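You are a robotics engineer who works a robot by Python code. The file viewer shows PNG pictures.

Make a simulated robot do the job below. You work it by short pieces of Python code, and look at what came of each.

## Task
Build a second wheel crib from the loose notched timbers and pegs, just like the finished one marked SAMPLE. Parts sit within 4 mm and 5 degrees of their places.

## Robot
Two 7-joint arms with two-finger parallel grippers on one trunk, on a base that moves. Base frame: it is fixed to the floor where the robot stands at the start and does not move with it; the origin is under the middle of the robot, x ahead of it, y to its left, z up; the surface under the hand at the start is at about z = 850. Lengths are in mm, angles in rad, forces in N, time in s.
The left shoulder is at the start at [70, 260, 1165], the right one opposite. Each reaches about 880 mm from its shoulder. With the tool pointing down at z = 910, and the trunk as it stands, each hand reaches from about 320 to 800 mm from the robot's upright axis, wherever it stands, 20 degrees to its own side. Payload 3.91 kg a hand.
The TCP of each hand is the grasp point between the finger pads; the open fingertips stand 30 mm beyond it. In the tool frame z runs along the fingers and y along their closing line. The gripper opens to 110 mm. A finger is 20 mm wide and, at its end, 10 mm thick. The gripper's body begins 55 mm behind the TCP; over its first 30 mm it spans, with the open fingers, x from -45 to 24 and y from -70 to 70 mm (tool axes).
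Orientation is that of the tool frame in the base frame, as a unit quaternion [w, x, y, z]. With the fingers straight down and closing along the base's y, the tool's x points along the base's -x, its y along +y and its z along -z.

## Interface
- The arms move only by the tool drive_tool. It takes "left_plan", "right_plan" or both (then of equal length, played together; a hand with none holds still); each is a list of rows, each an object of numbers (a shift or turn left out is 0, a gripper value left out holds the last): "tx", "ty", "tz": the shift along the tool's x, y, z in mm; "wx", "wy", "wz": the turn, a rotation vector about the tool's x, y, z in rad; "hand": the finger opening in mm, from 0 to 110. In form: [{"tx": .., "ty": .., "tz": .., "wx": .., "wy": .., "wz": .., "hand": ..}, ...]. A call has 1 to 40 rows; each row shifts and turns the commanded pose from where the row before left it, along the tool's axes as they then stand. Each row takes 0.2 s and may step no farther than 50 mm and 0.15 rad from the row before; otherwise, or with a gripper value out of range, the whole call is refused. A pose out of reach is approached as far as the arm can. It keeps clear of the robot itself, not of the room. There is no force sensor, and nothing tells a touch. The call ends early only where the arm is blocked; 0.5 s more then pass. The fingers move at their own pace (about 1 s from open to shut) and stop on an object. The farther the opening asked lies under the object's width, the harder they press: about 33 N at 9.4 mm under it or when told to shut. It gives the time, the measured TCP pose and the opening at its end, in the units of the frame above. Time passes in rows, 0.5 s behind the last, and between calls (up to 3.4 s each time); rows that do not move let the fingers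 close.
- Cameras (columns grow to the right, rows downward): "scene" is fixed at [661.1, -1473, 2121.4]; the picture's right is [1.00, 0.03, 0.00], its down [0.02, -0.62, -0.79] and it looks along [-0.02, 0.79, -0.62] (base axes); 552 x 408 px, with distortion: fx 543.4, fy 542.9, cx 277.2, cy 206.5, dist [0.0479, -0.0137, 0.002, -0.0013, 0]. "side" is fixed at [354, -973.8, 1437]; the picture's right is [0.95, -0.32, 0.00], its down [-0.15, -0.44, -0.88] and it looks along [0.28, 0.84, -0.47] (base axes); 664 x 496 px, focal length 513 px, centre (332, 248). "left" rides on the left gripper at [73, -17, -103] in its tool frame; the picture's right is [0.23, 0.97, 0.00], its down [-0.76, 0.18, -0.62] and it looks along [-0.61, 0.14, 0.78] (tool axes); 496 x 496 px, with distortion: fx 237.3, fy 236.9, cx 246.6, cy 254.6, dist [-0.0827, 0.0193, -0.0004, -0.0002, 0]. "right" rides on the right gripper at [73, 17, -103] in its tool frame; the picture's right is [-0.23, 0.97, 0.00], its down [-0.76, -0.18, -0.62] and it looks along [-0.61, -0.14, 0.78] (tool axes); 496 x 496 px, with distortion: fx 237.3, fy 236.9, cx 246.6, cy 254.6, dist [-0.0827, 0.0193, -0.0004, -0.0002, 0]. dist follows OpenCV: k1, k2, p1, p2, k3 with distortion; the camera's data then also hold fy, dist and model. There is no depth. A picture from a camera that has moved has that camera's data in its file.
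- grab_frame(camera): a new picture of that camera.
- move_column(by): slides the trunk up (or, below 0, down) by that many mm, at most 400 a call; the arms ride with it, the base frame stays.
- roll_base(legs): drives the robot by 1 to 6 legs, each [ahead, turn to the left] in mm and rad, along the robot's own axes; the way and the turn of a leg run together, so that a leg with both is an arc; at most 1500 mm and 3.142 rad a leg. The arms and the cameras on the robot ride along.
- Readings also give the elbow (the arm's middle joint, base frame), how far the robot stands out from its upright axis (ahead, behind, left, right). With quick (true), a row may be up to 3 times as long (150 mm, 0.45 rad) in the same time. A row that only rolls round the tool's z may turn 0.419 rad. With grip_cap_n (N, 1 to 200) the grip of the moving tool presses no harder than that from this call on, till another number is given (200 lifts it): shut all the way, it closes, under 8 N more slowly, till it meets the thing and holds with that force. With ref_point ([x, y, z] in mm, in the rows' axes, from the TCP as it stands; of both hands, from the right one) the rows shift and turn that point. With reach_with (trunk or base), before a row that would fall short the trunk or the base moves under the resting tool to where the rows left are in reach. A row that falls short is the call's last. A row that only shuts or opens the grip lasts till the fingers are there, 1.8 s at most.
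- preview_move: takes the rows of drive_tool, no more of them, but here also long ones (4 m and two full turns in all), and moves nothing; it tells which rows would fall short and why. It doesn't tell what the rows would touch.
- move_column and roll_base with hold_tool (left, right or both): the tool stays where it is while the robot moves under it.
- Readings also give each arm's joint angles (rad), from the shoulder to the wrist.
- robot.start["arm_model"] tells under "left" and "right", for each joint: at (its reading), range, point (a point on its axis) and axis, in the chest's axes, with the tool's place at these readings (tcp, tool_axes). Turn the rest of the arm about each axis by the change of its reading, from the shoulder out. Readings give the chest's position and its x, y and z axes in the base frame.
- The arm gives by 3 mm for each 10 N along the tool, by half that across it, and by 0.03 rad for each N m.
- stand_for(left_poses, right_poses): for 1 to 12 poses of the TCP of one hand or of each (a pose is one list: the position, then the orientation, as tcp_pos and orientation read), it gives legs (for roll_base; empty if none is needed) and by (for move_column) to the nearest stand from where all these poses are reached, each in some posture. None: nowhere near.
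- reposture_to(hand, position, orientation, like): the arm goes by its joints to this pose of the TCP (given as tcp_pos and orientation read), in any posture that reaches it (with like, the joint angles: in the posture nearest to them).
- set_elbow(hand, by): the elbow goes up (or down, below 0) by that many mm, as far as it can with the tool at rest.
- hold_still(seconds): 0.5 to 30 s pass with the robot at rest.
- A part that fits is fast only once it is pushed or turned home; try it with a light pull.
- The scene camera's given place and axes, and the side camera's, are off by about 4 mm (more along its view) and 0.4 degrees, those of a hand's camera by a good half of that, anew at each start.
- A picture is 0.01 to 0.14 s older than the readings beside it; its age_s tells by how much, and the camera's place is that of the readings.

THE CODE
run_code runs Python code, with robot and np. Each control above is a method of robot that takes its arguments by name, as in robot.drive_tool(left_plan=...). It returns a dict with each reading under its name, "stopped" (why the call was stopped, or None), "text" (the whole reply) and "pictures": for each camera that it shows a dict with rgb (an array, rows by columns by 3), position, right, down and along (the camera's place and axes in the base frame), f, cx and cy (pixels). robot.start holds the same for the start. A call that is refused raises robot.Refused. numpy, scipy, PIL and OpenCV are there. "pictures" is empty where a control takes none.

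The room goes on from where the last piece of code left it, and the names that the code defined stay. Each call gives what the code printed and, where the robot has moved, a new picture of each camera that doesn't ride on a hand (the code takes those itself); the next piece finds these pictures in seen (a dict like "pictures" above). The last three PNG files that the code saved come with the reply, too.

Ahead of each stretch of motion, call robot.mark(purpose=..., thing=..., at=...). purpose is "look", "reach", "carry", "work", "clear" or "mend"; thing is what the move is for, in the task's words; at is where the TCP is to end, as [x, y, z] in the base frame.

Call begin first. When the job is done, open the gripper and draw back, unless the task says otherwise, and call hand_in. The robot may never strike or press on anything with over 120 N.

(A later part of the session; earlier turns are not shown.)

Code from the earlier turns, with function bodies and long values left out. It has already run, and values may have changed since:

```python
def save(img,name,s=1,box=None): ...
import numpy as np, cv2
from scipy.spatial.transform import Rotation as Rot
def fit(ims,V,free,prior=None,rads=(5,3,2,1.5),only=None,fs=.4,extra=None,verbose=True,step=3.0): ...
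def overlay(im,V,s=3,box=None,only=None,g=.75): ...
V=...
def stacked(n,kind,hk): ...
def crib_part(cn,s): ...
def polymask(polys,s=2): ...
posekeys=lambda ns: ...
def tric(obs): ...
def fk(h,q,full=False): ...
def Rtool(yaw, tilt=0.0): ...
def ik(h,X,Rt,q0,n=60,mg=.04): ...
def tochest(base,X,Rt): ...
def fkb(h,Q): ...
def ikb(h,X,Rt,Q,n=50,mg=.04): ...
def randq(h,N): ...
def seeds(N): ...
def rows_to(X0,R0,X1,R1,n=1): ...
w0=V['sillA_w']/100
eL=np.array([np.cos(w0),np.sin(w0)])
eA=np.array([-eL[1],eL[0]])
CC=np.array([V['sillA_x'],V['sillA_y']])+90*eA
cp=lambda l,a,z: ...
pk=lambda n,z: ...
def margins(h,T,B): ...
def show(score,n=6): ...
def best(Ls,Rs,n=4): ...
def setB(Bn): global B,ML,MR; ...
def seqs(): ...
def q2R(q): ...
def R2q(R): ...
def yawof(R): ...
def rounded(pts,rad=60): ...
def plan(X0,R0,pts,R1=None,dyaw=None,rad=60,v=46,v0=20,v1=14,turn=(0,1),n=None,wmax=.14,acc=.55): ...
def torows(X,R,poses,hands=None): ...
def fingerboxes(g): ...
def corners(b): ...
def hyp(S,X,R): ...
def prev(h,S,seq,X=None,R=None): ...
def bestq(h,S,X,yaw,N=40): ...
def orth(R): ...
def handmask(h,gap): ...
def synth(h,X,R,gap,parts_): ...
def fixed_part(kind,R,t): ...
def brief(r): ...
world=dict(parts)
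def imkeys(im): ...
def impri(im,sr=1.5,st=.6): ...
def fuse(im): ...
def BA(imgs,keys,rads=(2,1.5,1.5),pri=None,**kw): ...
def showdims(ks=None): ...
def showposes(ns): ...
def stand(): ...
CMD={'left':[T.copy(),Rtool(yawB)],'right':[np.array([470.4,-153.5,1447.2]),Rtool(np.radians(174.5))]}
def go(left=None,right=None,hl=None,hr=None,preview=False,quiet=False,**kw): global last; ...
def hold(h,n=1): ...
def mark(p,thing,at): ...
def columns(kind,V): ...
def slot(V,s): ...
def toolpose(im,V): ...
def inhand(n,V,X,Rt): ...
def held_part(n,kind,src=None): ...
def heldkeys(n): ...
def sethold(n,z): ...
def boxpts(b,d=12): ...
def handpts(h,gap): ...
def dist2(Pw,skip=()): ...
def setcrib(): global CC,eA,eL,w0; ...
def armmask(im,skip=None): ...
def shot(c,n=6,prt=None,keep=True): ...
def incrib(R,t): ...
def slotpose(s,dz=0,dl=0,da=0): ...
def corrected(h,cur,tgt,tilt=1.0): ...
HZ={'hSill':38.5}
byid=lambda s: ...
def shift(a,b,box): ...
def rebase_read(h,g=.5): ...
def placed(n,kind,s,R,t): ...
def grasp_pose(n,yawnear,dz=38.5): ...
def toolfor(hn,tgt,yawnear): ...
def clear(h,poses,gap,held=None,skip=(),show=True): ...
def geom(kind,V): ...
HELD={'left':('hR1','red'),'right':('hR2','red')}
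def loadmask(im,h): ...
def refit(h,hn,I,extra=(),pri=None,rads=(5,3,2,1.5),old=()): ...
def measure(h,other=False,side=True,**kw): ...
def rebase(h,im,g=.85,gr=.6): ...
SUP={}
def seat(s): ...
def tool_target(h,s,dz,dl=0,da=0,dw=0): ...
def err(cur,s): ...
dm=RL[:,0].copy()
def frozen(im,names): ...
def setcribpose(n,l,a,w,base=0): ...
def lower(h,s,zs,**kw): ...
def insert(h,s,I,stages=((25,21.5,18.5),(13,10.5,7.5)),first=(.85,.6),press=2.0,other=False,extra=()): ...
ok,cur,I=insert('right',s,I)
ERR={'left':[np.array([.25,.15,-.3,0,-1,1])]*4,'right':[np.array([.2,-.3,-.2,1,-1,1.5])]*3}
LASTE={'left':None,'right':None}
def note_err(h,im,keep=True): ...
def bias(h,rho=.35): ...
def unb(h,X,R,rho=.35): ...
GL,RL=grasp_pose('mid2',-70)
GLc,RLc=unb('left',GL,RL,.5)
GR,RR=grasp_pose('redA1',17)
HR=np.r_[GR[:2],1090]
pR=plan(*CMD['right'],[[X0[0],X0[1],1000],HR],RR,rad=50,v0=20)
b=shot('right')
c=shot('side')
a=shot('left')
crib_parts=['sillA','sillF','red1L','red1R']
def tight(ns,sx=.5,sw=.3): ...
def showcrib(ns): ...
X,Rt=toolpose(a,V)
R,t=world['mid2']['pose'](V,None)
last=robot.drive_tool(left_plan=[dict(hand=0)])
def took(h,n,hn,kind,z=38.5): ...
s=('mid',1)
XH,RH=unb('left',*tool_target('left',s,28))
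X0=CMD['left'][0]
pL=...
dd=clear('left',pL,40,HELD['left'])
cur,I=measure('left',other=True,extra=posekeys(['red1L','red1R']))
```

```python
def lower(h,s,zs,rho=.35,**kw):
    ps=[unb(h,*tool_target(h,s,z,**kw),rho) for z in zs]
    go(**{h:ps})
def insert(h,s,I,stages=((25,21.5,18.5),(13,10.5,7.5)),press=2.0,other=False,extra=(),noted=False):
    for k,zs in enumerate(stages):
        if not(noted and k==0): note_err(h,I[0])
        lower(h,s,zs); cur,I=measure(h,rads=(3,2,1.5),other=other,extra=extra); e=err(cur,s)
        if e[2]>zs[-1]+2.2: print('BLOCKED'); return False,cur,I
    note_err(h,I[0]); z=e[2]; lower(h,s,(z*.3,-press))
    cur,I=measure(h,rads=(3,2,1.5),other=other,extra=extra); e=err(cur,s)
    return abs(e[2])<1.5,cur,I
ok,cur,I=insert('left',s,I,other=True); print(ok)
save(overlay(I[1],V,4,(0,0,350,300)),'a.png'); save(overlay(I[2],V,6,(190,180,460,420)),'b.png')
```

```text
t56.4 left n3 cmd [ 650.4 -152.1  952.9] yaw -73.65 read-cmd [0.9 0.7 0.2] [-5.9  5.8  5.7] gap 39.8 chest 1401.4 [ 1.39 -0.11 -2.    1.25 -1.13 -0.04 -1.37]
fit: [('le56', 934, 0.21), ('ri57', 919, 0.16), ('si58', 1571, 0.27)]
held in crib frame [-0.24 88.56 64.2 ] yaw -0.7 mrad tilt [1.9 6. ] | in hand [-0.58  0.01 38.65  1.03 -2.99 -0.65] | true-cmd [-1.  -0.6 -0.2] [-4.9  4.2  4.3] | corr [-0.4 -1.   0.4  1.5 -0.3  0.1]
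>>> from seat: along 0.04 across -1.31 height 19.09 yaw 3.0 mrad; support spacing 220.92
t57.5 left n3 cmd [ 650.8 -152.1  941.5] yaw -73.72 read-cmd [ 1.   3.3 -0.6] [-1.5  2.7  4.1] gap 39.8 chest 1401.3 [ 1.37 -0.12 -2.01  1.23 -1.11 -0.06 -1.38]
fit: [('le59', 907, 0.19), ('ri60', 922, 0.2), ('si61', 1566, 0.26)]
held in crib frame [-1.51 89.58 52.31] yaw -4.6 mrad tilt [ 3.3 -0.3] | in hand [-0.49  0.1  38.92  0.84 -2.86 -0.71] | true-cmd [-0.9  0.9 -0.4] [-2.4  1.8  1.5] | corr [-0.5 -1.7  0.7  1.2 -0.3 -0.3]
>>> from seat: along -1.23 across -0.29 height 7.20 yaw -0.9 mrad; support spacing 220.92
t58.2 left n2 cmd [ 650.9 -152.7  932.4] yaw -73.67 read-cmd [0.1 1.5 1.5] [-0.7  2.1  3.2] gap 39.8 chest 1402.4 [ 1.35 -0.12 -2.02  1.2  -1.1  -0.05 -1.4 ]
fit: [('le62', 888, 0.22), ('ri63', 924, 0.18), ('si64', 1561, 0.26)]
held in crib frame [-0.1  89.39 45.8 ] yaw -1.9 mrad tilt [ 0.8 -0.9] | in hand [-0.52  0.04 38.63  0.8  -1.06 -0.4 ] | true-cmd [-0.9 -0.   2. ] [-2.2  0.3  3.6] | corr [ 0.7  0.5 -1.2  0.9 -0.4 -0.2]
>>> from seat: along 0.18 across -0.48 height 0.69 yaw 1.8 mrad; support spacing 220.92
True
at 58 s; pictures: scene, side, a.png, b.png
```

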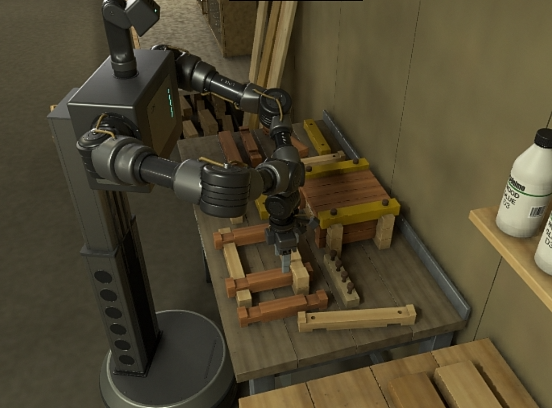

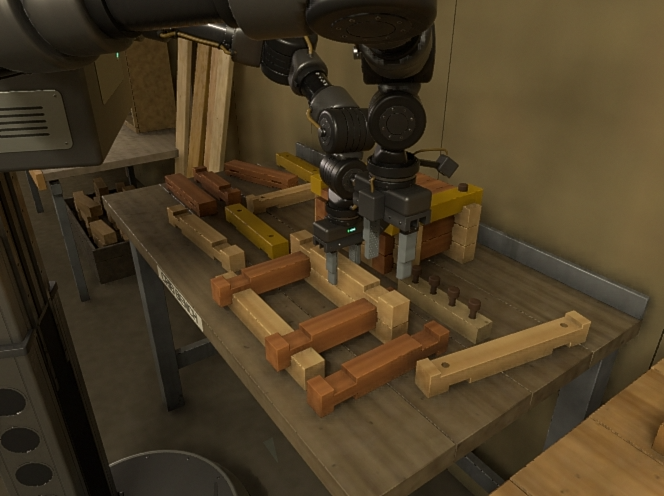

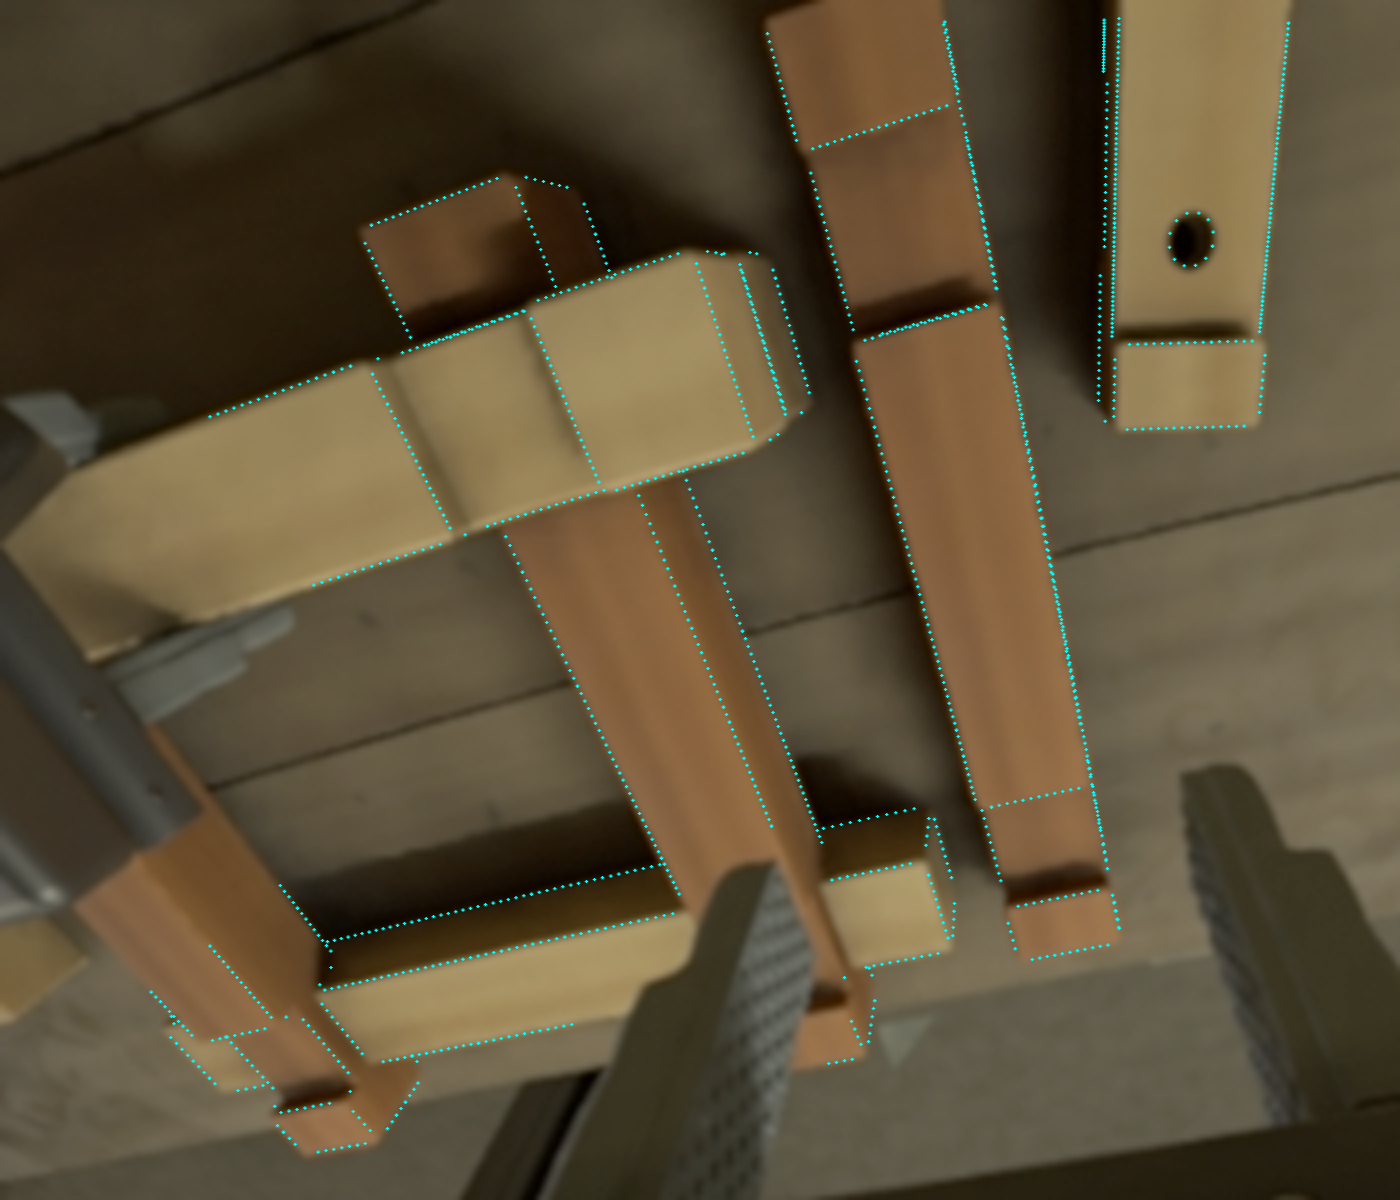

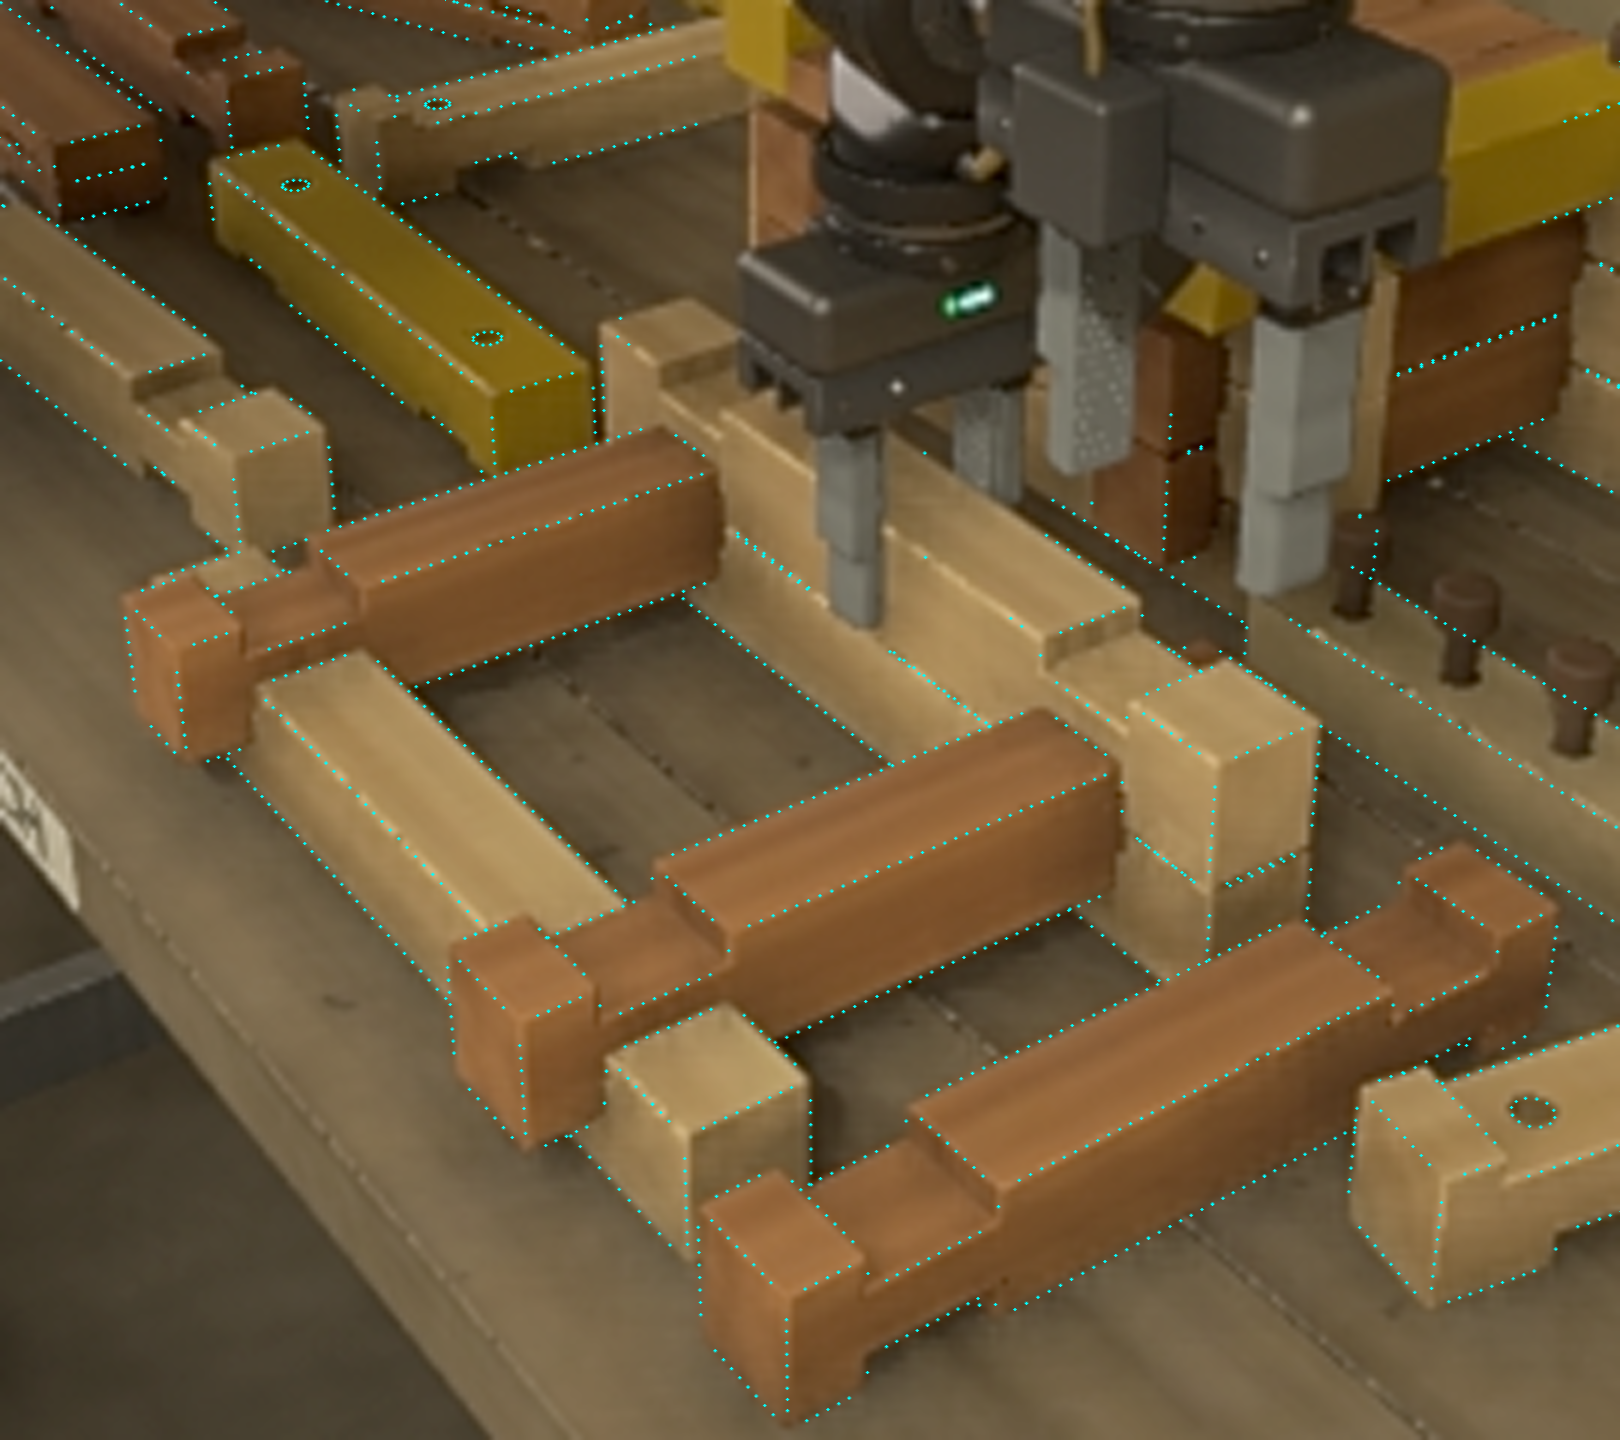

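```python
placed('midF','mid',s,*cur); HELD['left']=None; LASTE['left']=None
sd=fit([I[2]],V,posekeys(['mid1']),tight(['mid1'],1.5,1.),rads=(2,1.5)); showposes(['mid1'])
GL,RL=grasp_pose('mid1',-70); GLc,RLc=unb('left',GL,RL); X0=CMD['left'][0]
pL=plan(*CMD['left'],[[X0[0],X0[1],1005],GLc+dm*75+[0,0,80],GLc+dm*20+[0,0,35],GLc],RLc,rad=[50,60,30],v0=20,v1=10,turn=(.1,.7))
dd=clear('left',pL,62); assert min(dd)>8; print(go(left=pL,preview=True))
mark('clear','far long timber, third course',[X0[0],X0[1],1005])
last=robot.drive_tool(left_plan=[dict(hand=62)])
mark('reach','near long timber, third course',GL)
go(left=pL)
def ingrip(h,n):
    a=shot(h); BA([a],posekeys([n]),pri=tight([n],1.5,1.),rads=(5,3,2)); X,Rt=toolpose(a,V); R,t=world[n]['pose'](V,None); o=Rt.T@(t-X); print(n,'in tool',o,'yaw mrad',round((Rt.T@R)[1,0]*1e3,1)); return a,o
a,o=ingrip('left','mid1')
b=shot('right'); c=shot('side'); crib_parts.append('midF')
sd=BA([b,c],posekeys(crib_parts),pri=tight(crib_parts),rads=(2,1.5,1.5)); showcrib(crib_parts)
save(overlay(a,V,2,(0,0,496,400)),'a.png')
```

```text
fit: [('si64', 1561, 0.26)]
mid1 409.0 197.1 -69.98 | 
clear left midF:10 midF:24 midF:30 midF:26 midF:21 midF:17 midF:39 mid1:53 mid1:49 mid1:38 mid1:19 mid1:11 mid1:11 mid1:11
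every row is in reach
t63.0 left n14 cmd [409.2 197.1 888.8] yaw -70.07 read-cmd [0.4 1.6 0.6] [1.2 0.3 0.3] gap 61.9 chest 1399.8 [ 1.02  0.89 -2.13  2.25 -0.89 -0.86 -1.55]
fit: [('le65', 532, 0.17)]
mid1 in tool [ 1.04  0.44 40.32] yaw mrad -3.0
fit: [('ri66', 1050, 0.17), ('si67', 1598, 0.24)]
sillA [  0.01 -89.83] yaw -0.5 | sillF [-0.08 90.2 ] yaw 2.1 | red1L [-110.22    0.2 ] yaw 5.4 | red1R [110.24  -0.15] yaw 2.5 | midF [-0.36 89.29] yaw -1.2 |
at 63 s; pictures: scene, side, a.png
```

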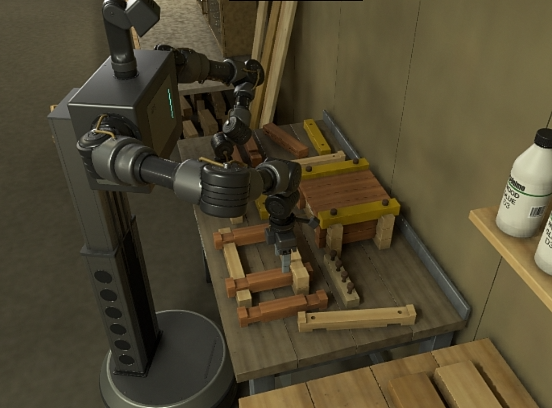

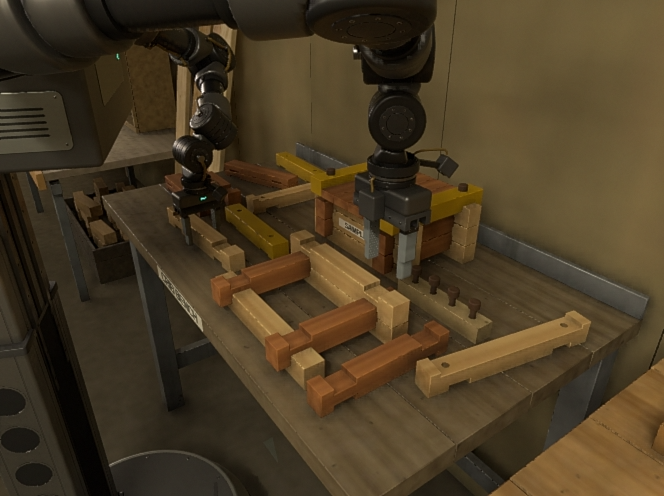

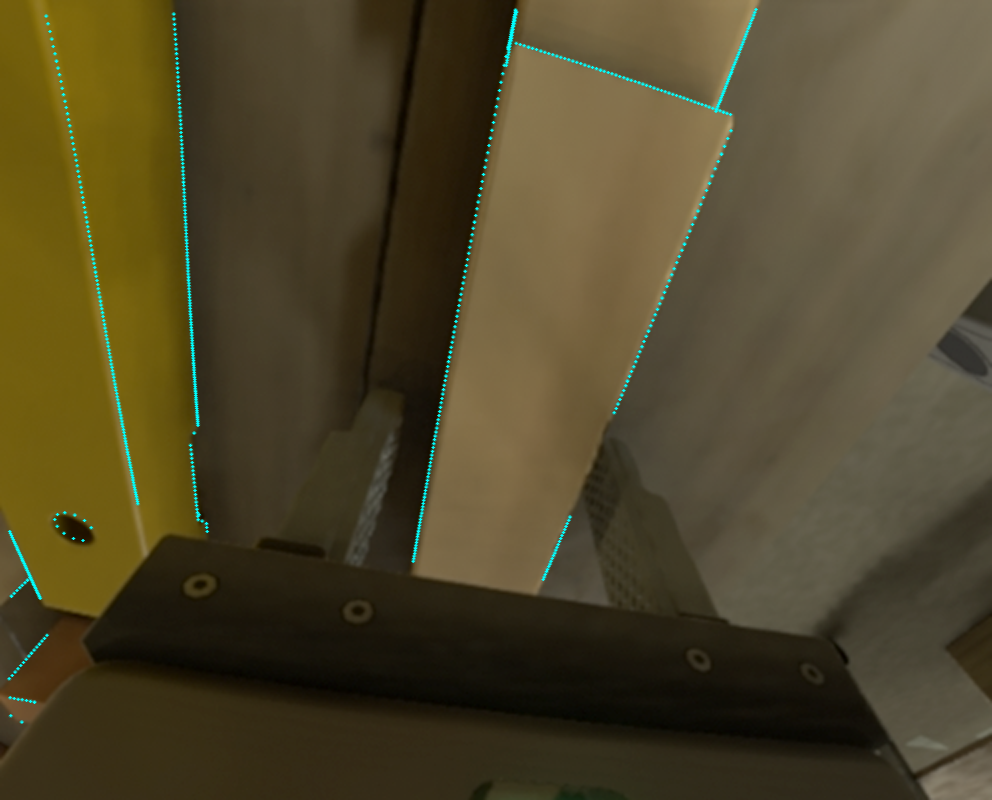

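```python
last=robot.drive_tool(left_plan=[dict(hand=0)]); print(last['left_finger_gap'])
took('left','mid1','hM2','mid',39.6); V['hM2_x']=.8; s=('mid',-1)
XH,RH=unb('left',*tool_target('left',s,28)); X0=CMD['left'][0]
pL=plan(*CMD['left'],[X0+[0,0,40],X0+dm*70+[10,0,95],XH+[0,0,30],XH],RH,rad=[30,60,28],v0=12,v1=8,turn=(.1,.8))
dd=clear('left',pL,40,HELD['left']); assert min(dd[:-2])>12
mark('carry','near long timber, third course',XH-[0,0,28])
go(left=pL)
cur,I=measure('left',other=True,extra=posekeys(['red1L','red1R'])); e=err(cur,s); showcrib(crib_parts)
save(overlay(I[0],V,3,(0,0,496,400)),'a.png'); save(overlay(I[1],V,4,(0,0,350,300)),'b.png')
```

```text
39.7
clear left plA2:41 plA2:40 sillA:42 red1L:34 red1L:28 red1L:30 red1L:31 red1L:32 red1L:33 red1R:34 red1R:36 red1R:30 red1R:16 red1R:6
t67.5 left n14 cmd [ 478.2 -203.3  963.1] yaw -73.51 read-cmd [0.3 0.8 0. ] [0.8 3.  1.6] gap 39.7 chest 1399.0 [ 1.37 -0.3  -2.    1.64 -1.21 -0.22 -0.8 ]
fit: [('le68', 687, 0.16), ('ri69', 997, 0.16), ('si70', 1319, 0.26)]
held in crib frame [  1.13 -89.31  72.91] yaw -1.0 mrad tilt [1.9 1.4] | in hand [ 0.68  0.   40.25  0.45 -0.17 -0.36] | true-cmd [ 0.7 -0.7  0. ] [-0.4  2.   1.7] | corr [ 0.2  0.5 -0.   0.  -1.2 -0.6]
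>>> from seat: along 0.98 across 0.70 height 27.80 yaw 1.2 mrad; support spacing 220.05
sillA [  0.01 -89.83] yaw -0.5 | sillF [-0.08 90.2 ] yaw 2.1 | red1L [-110.37    0.16] yaw 5.4 | red1R [109.98  -0.33] yaw 2.1 | midF [-0.36 89.29] yaw -1.2 |
at 67 s; pictures: scene, side, a.png, b.png
```

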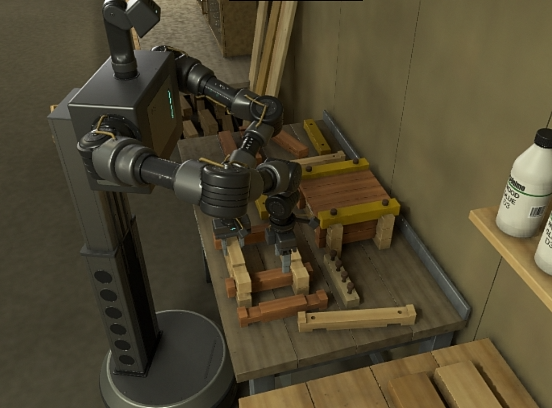

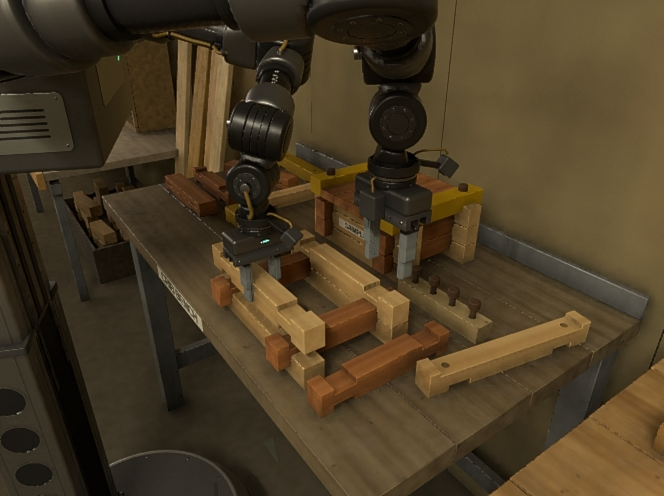

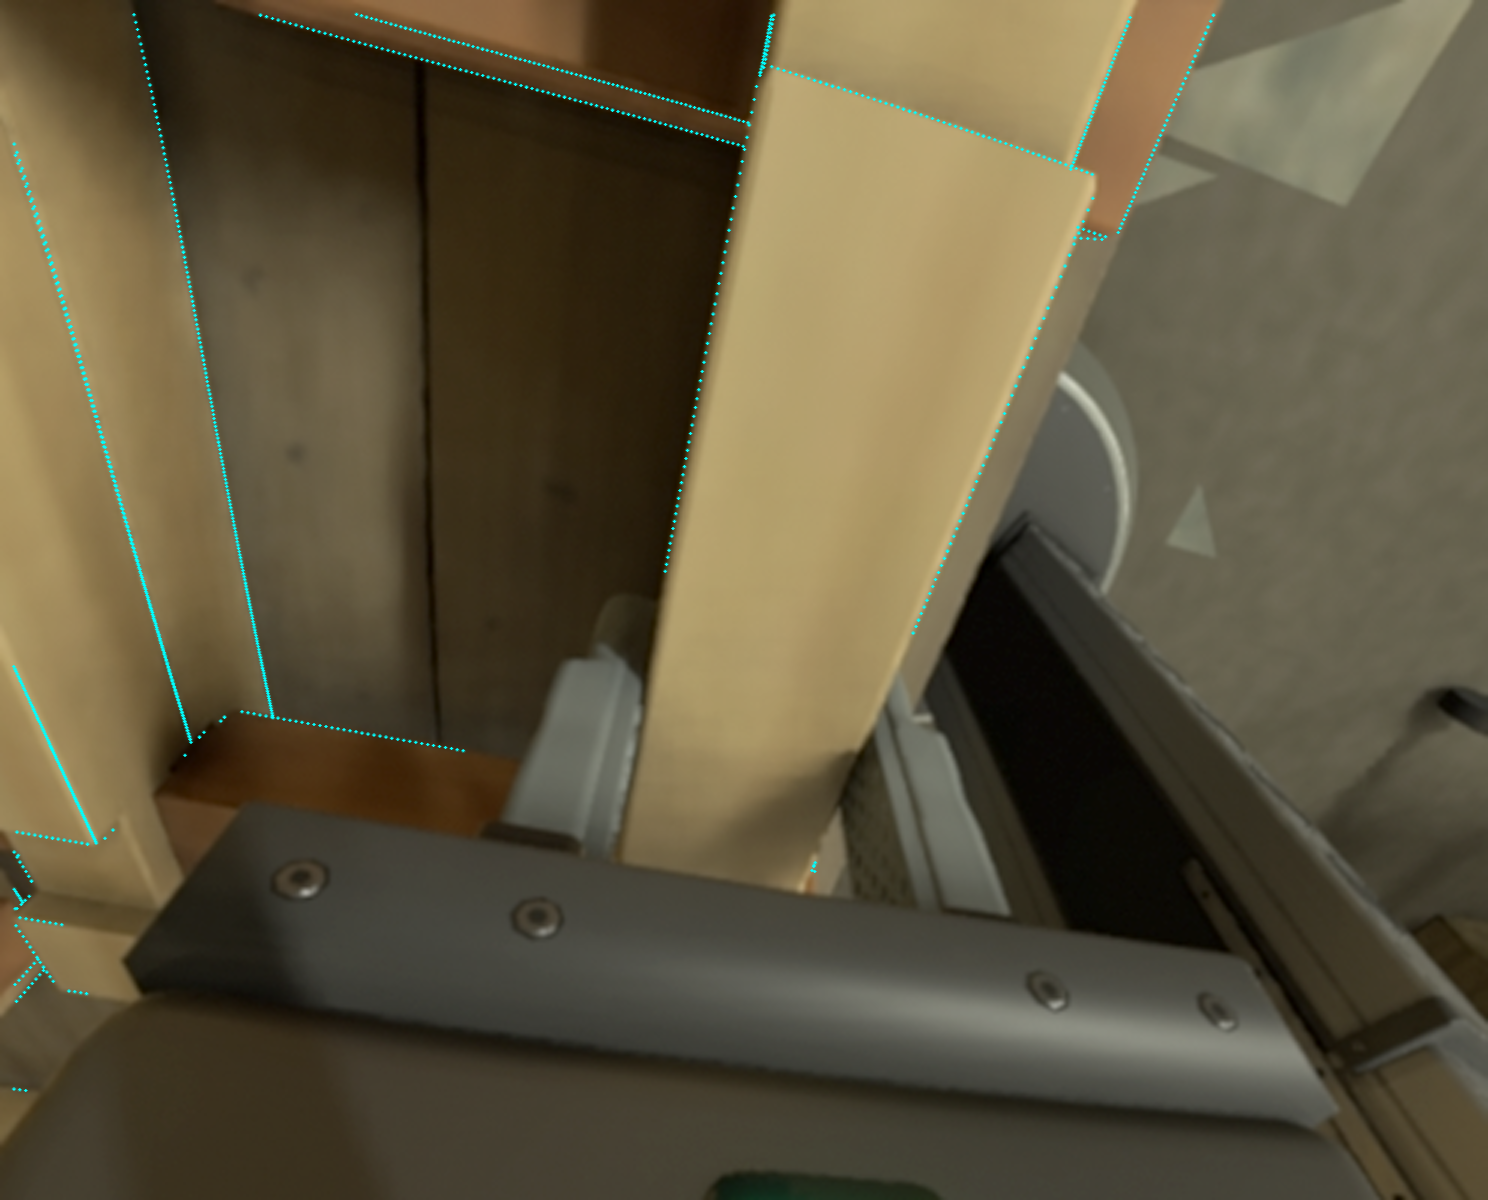

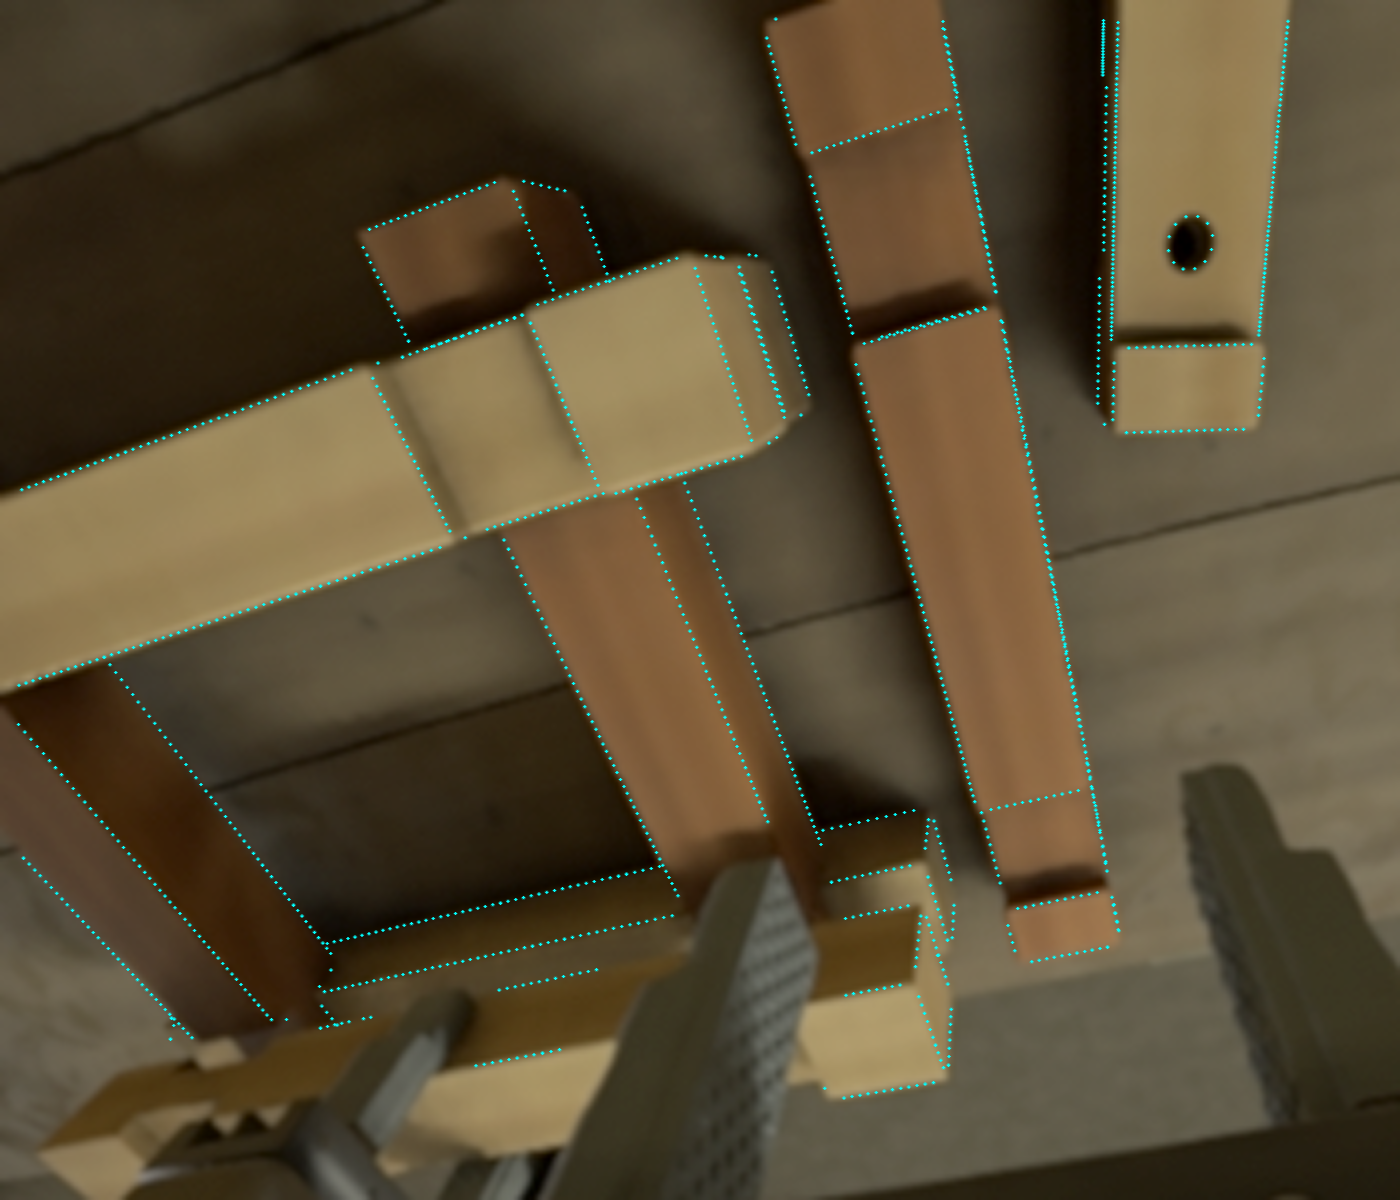

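```python
ok,cur,I=insert('left',s,I,other=True); print(ok)
save(overlay(I[2],V,6,(190,180,460,420)),'b.png')
```

```text
t68.3 left n3 cmd [ 477.6 -202.9  954. ] yaw -73.57 read-cmd [1.2 1.1 0.2] [ 2.9  2.8 -0.1] gap 39.7 chest 1399.0 [ 1.35 -0.3  -2.02  1.62 -1.2  -0.23 -0.82]
fit: [('le71', 626, 0.14), ('ri72', 965, 0.16), ('si73', 1307, 0.26)]
held in crib frame [ -0.7  -89.41  63.14] yaw -3.2 mrad tilt [2.7 0.5] | in hand [ 0.67 -0.01 40.25  0.96 -0.38 -0.47] | true-cmd [ 0.6  0.6 -0.7] [0.7 2.8 0.5] | corr [ 0.7  0.7  0.1  0.5 -0.4  0.4]
>>> from seat: along -0.84 across 0.60 height 18.03 yaw -1.0 mrad; support spacing 220.05
t69.2 left n3 cmd [ 477.6 -203.5  943.3] yaw -73.55 read-cmd [0.3 0.8 1.1] [ 3.5  3.2 -0.5] gap 39.7 chest 1399.0 [ 1.33 -0.31 -2.04  1.6  -1.19 -0.24 -0.84]
fit: [('le74', 609, 0.19), ('ri75', 972, 0.16), ('si76', 1285, 0.26)]
held in crib frame [ -0.32 -89.75  53.33] yaw -2.1 mrad tilt [1.  0.1] | in hand [ 0.67 -0.01 40.23  0.82 -0.4  -0.48] | true-cmd [0.4 0.7 0.2] [-0.2  2.3  1.2] | corr [ 1.6  0.1 -0.1 -0.  -0.   0.7]
>>> from seat: along -0.46 across 0.26 height 8.22 yaw 0.1 mrad; support spacing 220.05
t69.8 left n2 cmd [ 477.7 -203.6  933.4] yaw -73.56 read-cmd [1.4 0.8 2.8] [ 3.2  3.2 -0.3] gap 39.7 chest 1399.1 [ 1.31 -0.31 -2.05  1.58 -1.18 -0.24 -0.86]
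fit: [('le77', 621, 0.14), ('ri78', 969, 0.16), ('si79', 1282, 0.26)]
held in crib frame [  0.51 -89.29  45.6 ] yaw -2.4 mrad tilt [ 3.2 -0.2] | in hand [ 0.66  0.   40.18  0.67 -0.26 -0.47] | true-cmd [1.  0.  2.3] [1.9 2.5 1.1] | corr [ 0.5  0.3 -0.1  0.1 -0.4  0.4]
>>> from seat: along 0.37 across 0.71 height 0.48 yaw -0.2 mrad; support spacing 220.05
True
at 70 s; pictures: scene, side, b.png
```

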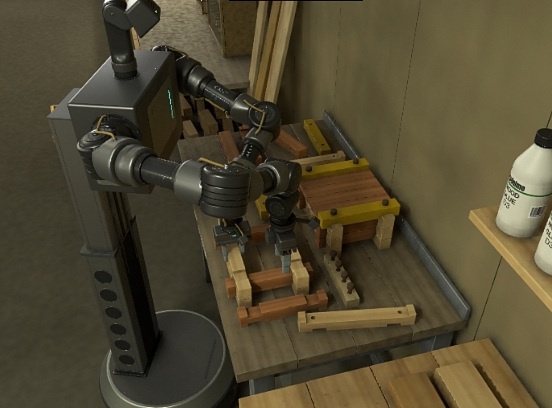

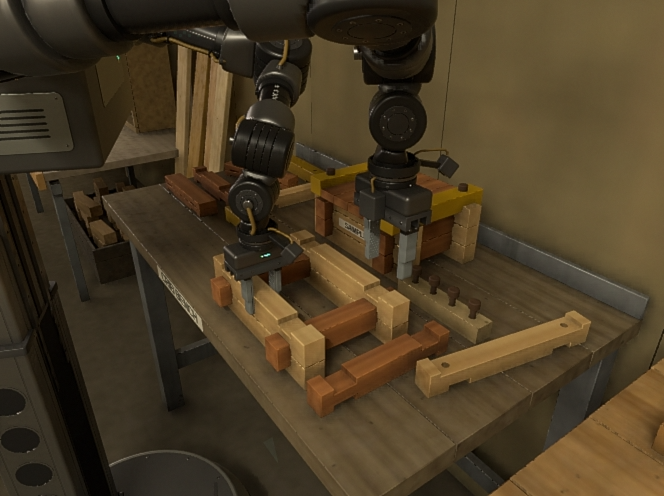

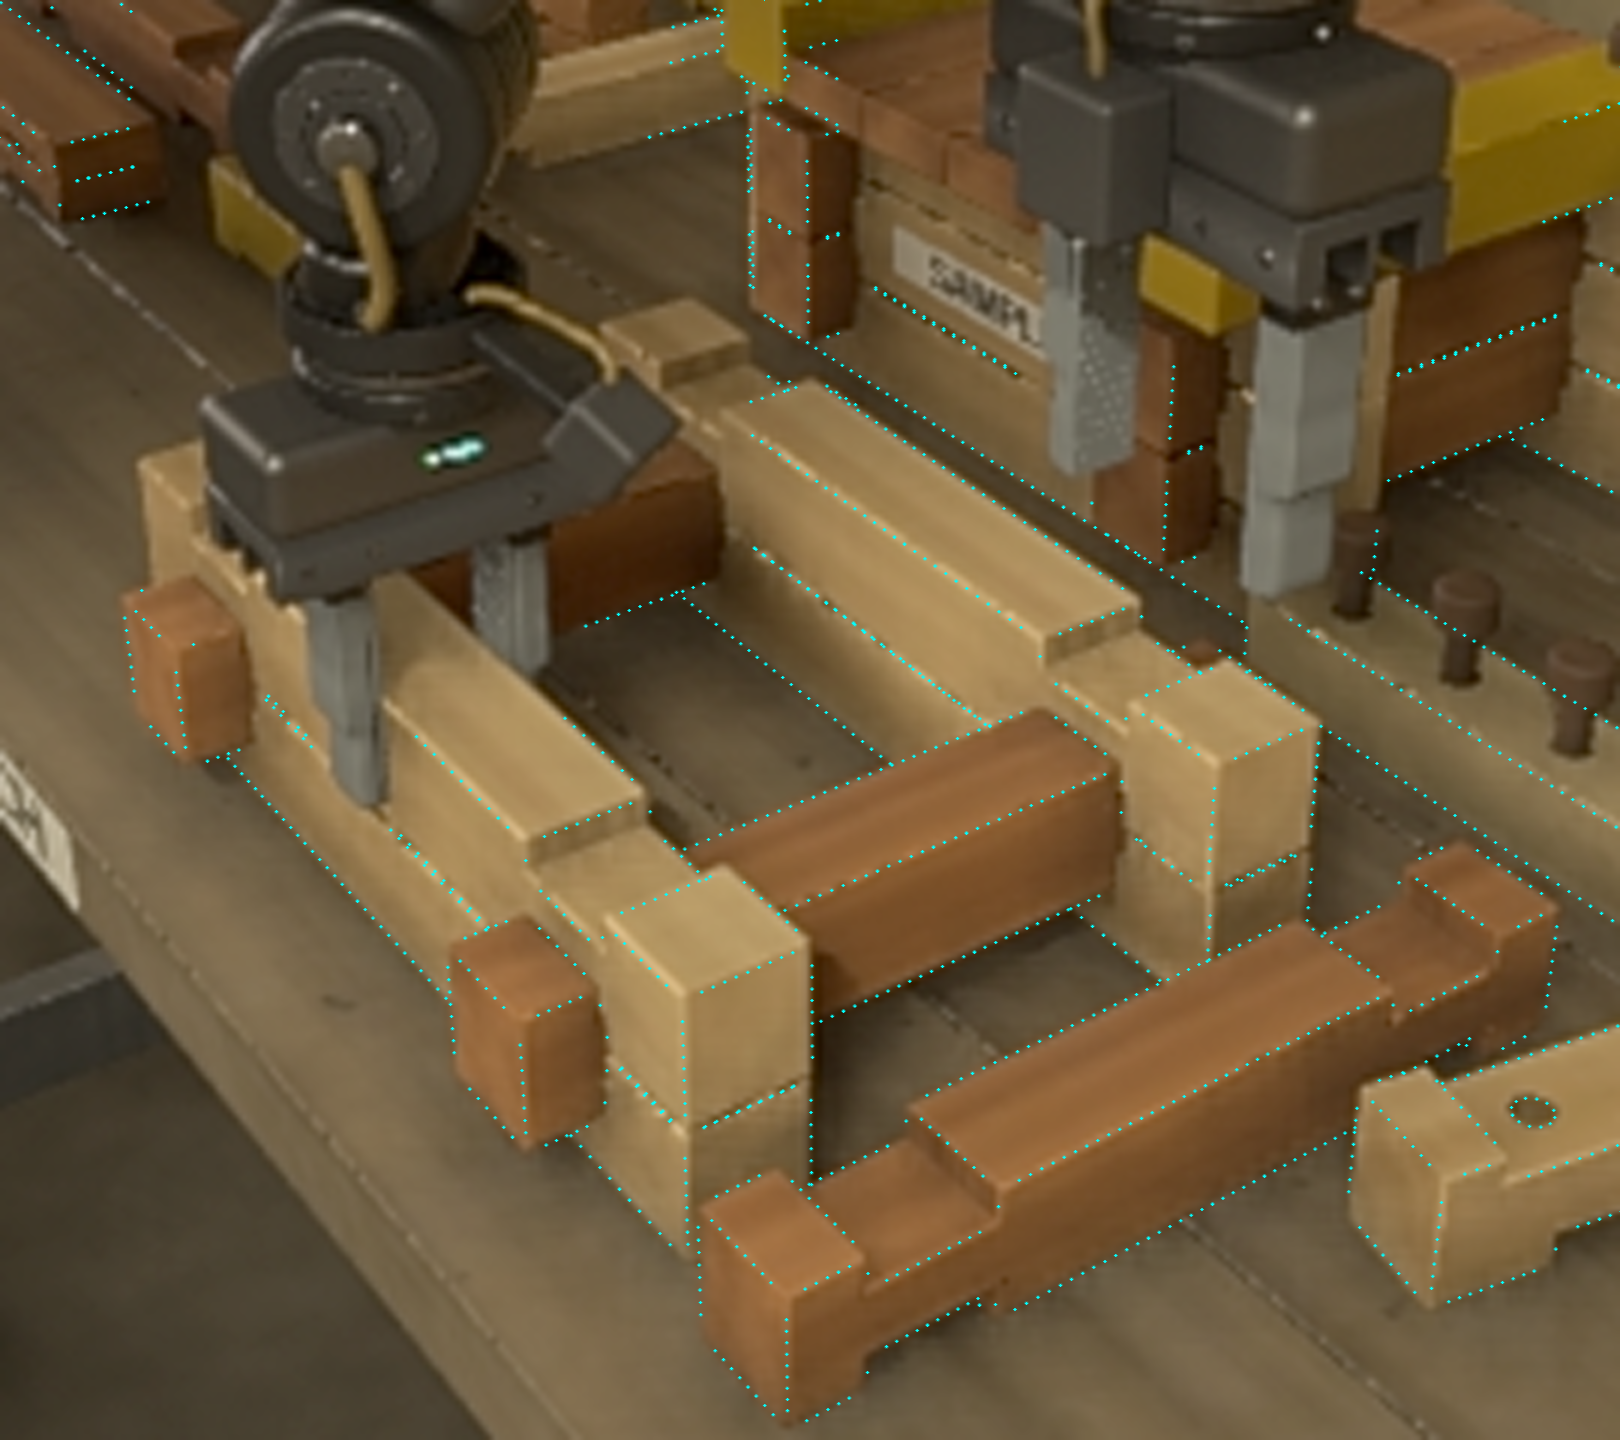

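```python
lower('left',s,(0.3,),da=-.75,dl=-.3)
cur,I=measure('left',rads=(2,1.5),other=True,extra=posekeys(['midF'])); e=err(cur,s); showcrib(crib_parts)
```

```text
t70.3 left n1 cmd [ 476.9 -203.5  935.7] yaw -73.56 read-cmd [1.7 0.6 0.5] [ 2.   1.6 -0.3] gap 39.7 chest 1398.9 [ 1.32 -0.31 -2.05  1.58 -1.18 -0.25 -0.86]
fit: [('le80', 629, 0.13), ('ri81', 969, 0.17), ('si82', 1275, 0.26)]
held in crib frame [  0.46 -89.84  45.42] yaw -2.5 mrad tilt [ 2.3 -0. ] | in hand [ 0.66  0.02 40.25  0.43 -0.36 -0.31] | true-cmd [ 1.3 -0.1 -0.1] [0.9 2.1 1.2] | corr [ 0.5  0.5 -0.   0.  -0.5  0.5]
>>> from seat: along 0.32 across 0.16 height 0.31 yaw -0.3 mrad; support spacing 220.05
sillA [  0.01 -89.83] yaw -0.5 | sillF [-0.08 90.2 ] yaw 2.1 | red1L [-110.37    0.16] yaw 5.4 | red1R [109.98  -0.33] yaw 2.1 | midF [-0.3  89.23] yaw -0.7 |
at 70 s; pictures: scene, side
```

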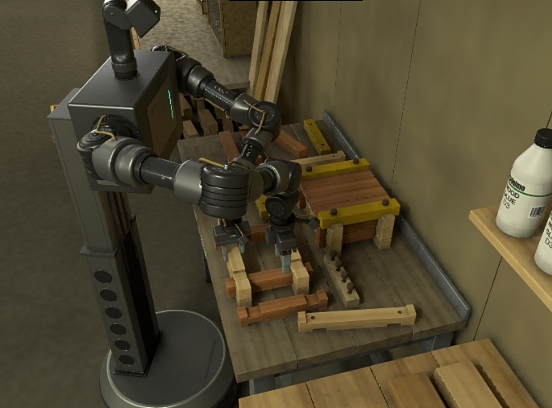

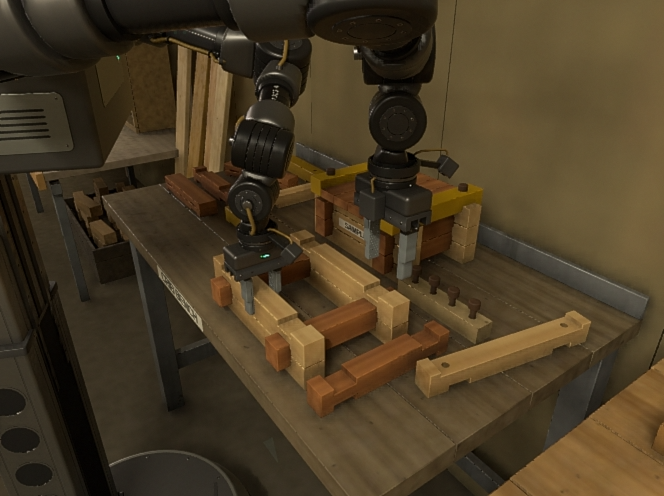

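```python
placed('midN','mid',s,*cur); HELD['left']=None; LASTE['left']=None; crib_parts.append('midN')
GL,RL=grasp_pose('redB1',-74); X0=CMD['left'][0]; GLc=GL-np.array([1,2.2,0])
pL=plan(*CMD['left'],[[X0[0],X0[1],1010],[530,200,1010],GLc+[0,0,85],GLc],RL,rad=[50,150,50],v0=20,v1=10,turn=(.1,.7))
GR,RR=grasp_pose('redA1',17); GRc,RRc=unb('right',GR,RR,0)
pR=plan(*CMD['right'],[GRc+[0,0,100],GRc],RRc,turn=(0,.5),v=35,v1=10); pR=hold('right',len(pL)-len(pR))+pR
dd=clear('left',pL,62); d2=clear('right',pR[-9:],62); print(go(left=pL,right=pR,preview=True)); assert min(dd+d2)>8
mark('clear','near long timber, third course',[X0[0],X0[1],1010])
last=robot.drive_tool(left_plan=[dict(hand=62)])
mark('reach','cross timbers of the fourth course',GL)
go(left=pL,right=pR)
a,oL=ingrip('left','redB1'); b,oR=ingrip('right','redA1'); c=shot('side')
save(np.hstack([overlay(a,V,1.8,(0,0,496,400)),overlay(b,V,1.8,(0,0,496,400))]),'a.png')
```

```text
clear left midN:10 midN:32 midN:41 midN:41 midN:41 midN:44 midF:61 midF:92 capA:91 capA:89 capA:87 capA:84 topB:74 topB:70 redB1:64 redB1:60 redB1:54 redB1:34 redB1:10 redB1:10 redB1:10
clear right midF:129 midF:129 midF:104 midF:74 midF:51 redA1:36 redA1:11 redA1:11 redA1:11
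every row is in reach
t75.8 left n21 cmd [478.8 532.3 888.4] yaw -73.64 read-cmd [ 0.4  1.5 -1.1] [1.2 1.6 1. ] gap 62.0 chest 1400.3 [ 1.12  1.44 -2.14  1.5  -0.56  0.   -2.67]
t75.8 right n21 cmd [ 638.7 -377.1  888.6] yaw 16.99 read-cmd [0.5 1.3 0.9] [ 2.7  1.3 -5.3] gap 62.1 chest 1400.3 [ 1.35  0.43 -2.14  1.46 -0.89 -0.13 -0.91]
fit: [('le83', 735, 0.35)]
redB1 in tool [-0.   -3.83 35.97] yaw mrad 0.4
fit: [('ri84', 762, 0.25)]
redA1 in tool [ 0.74  1.61 39.31] yaw mrad -4.4
at 76 s; pictures: scene, side, a.png
```

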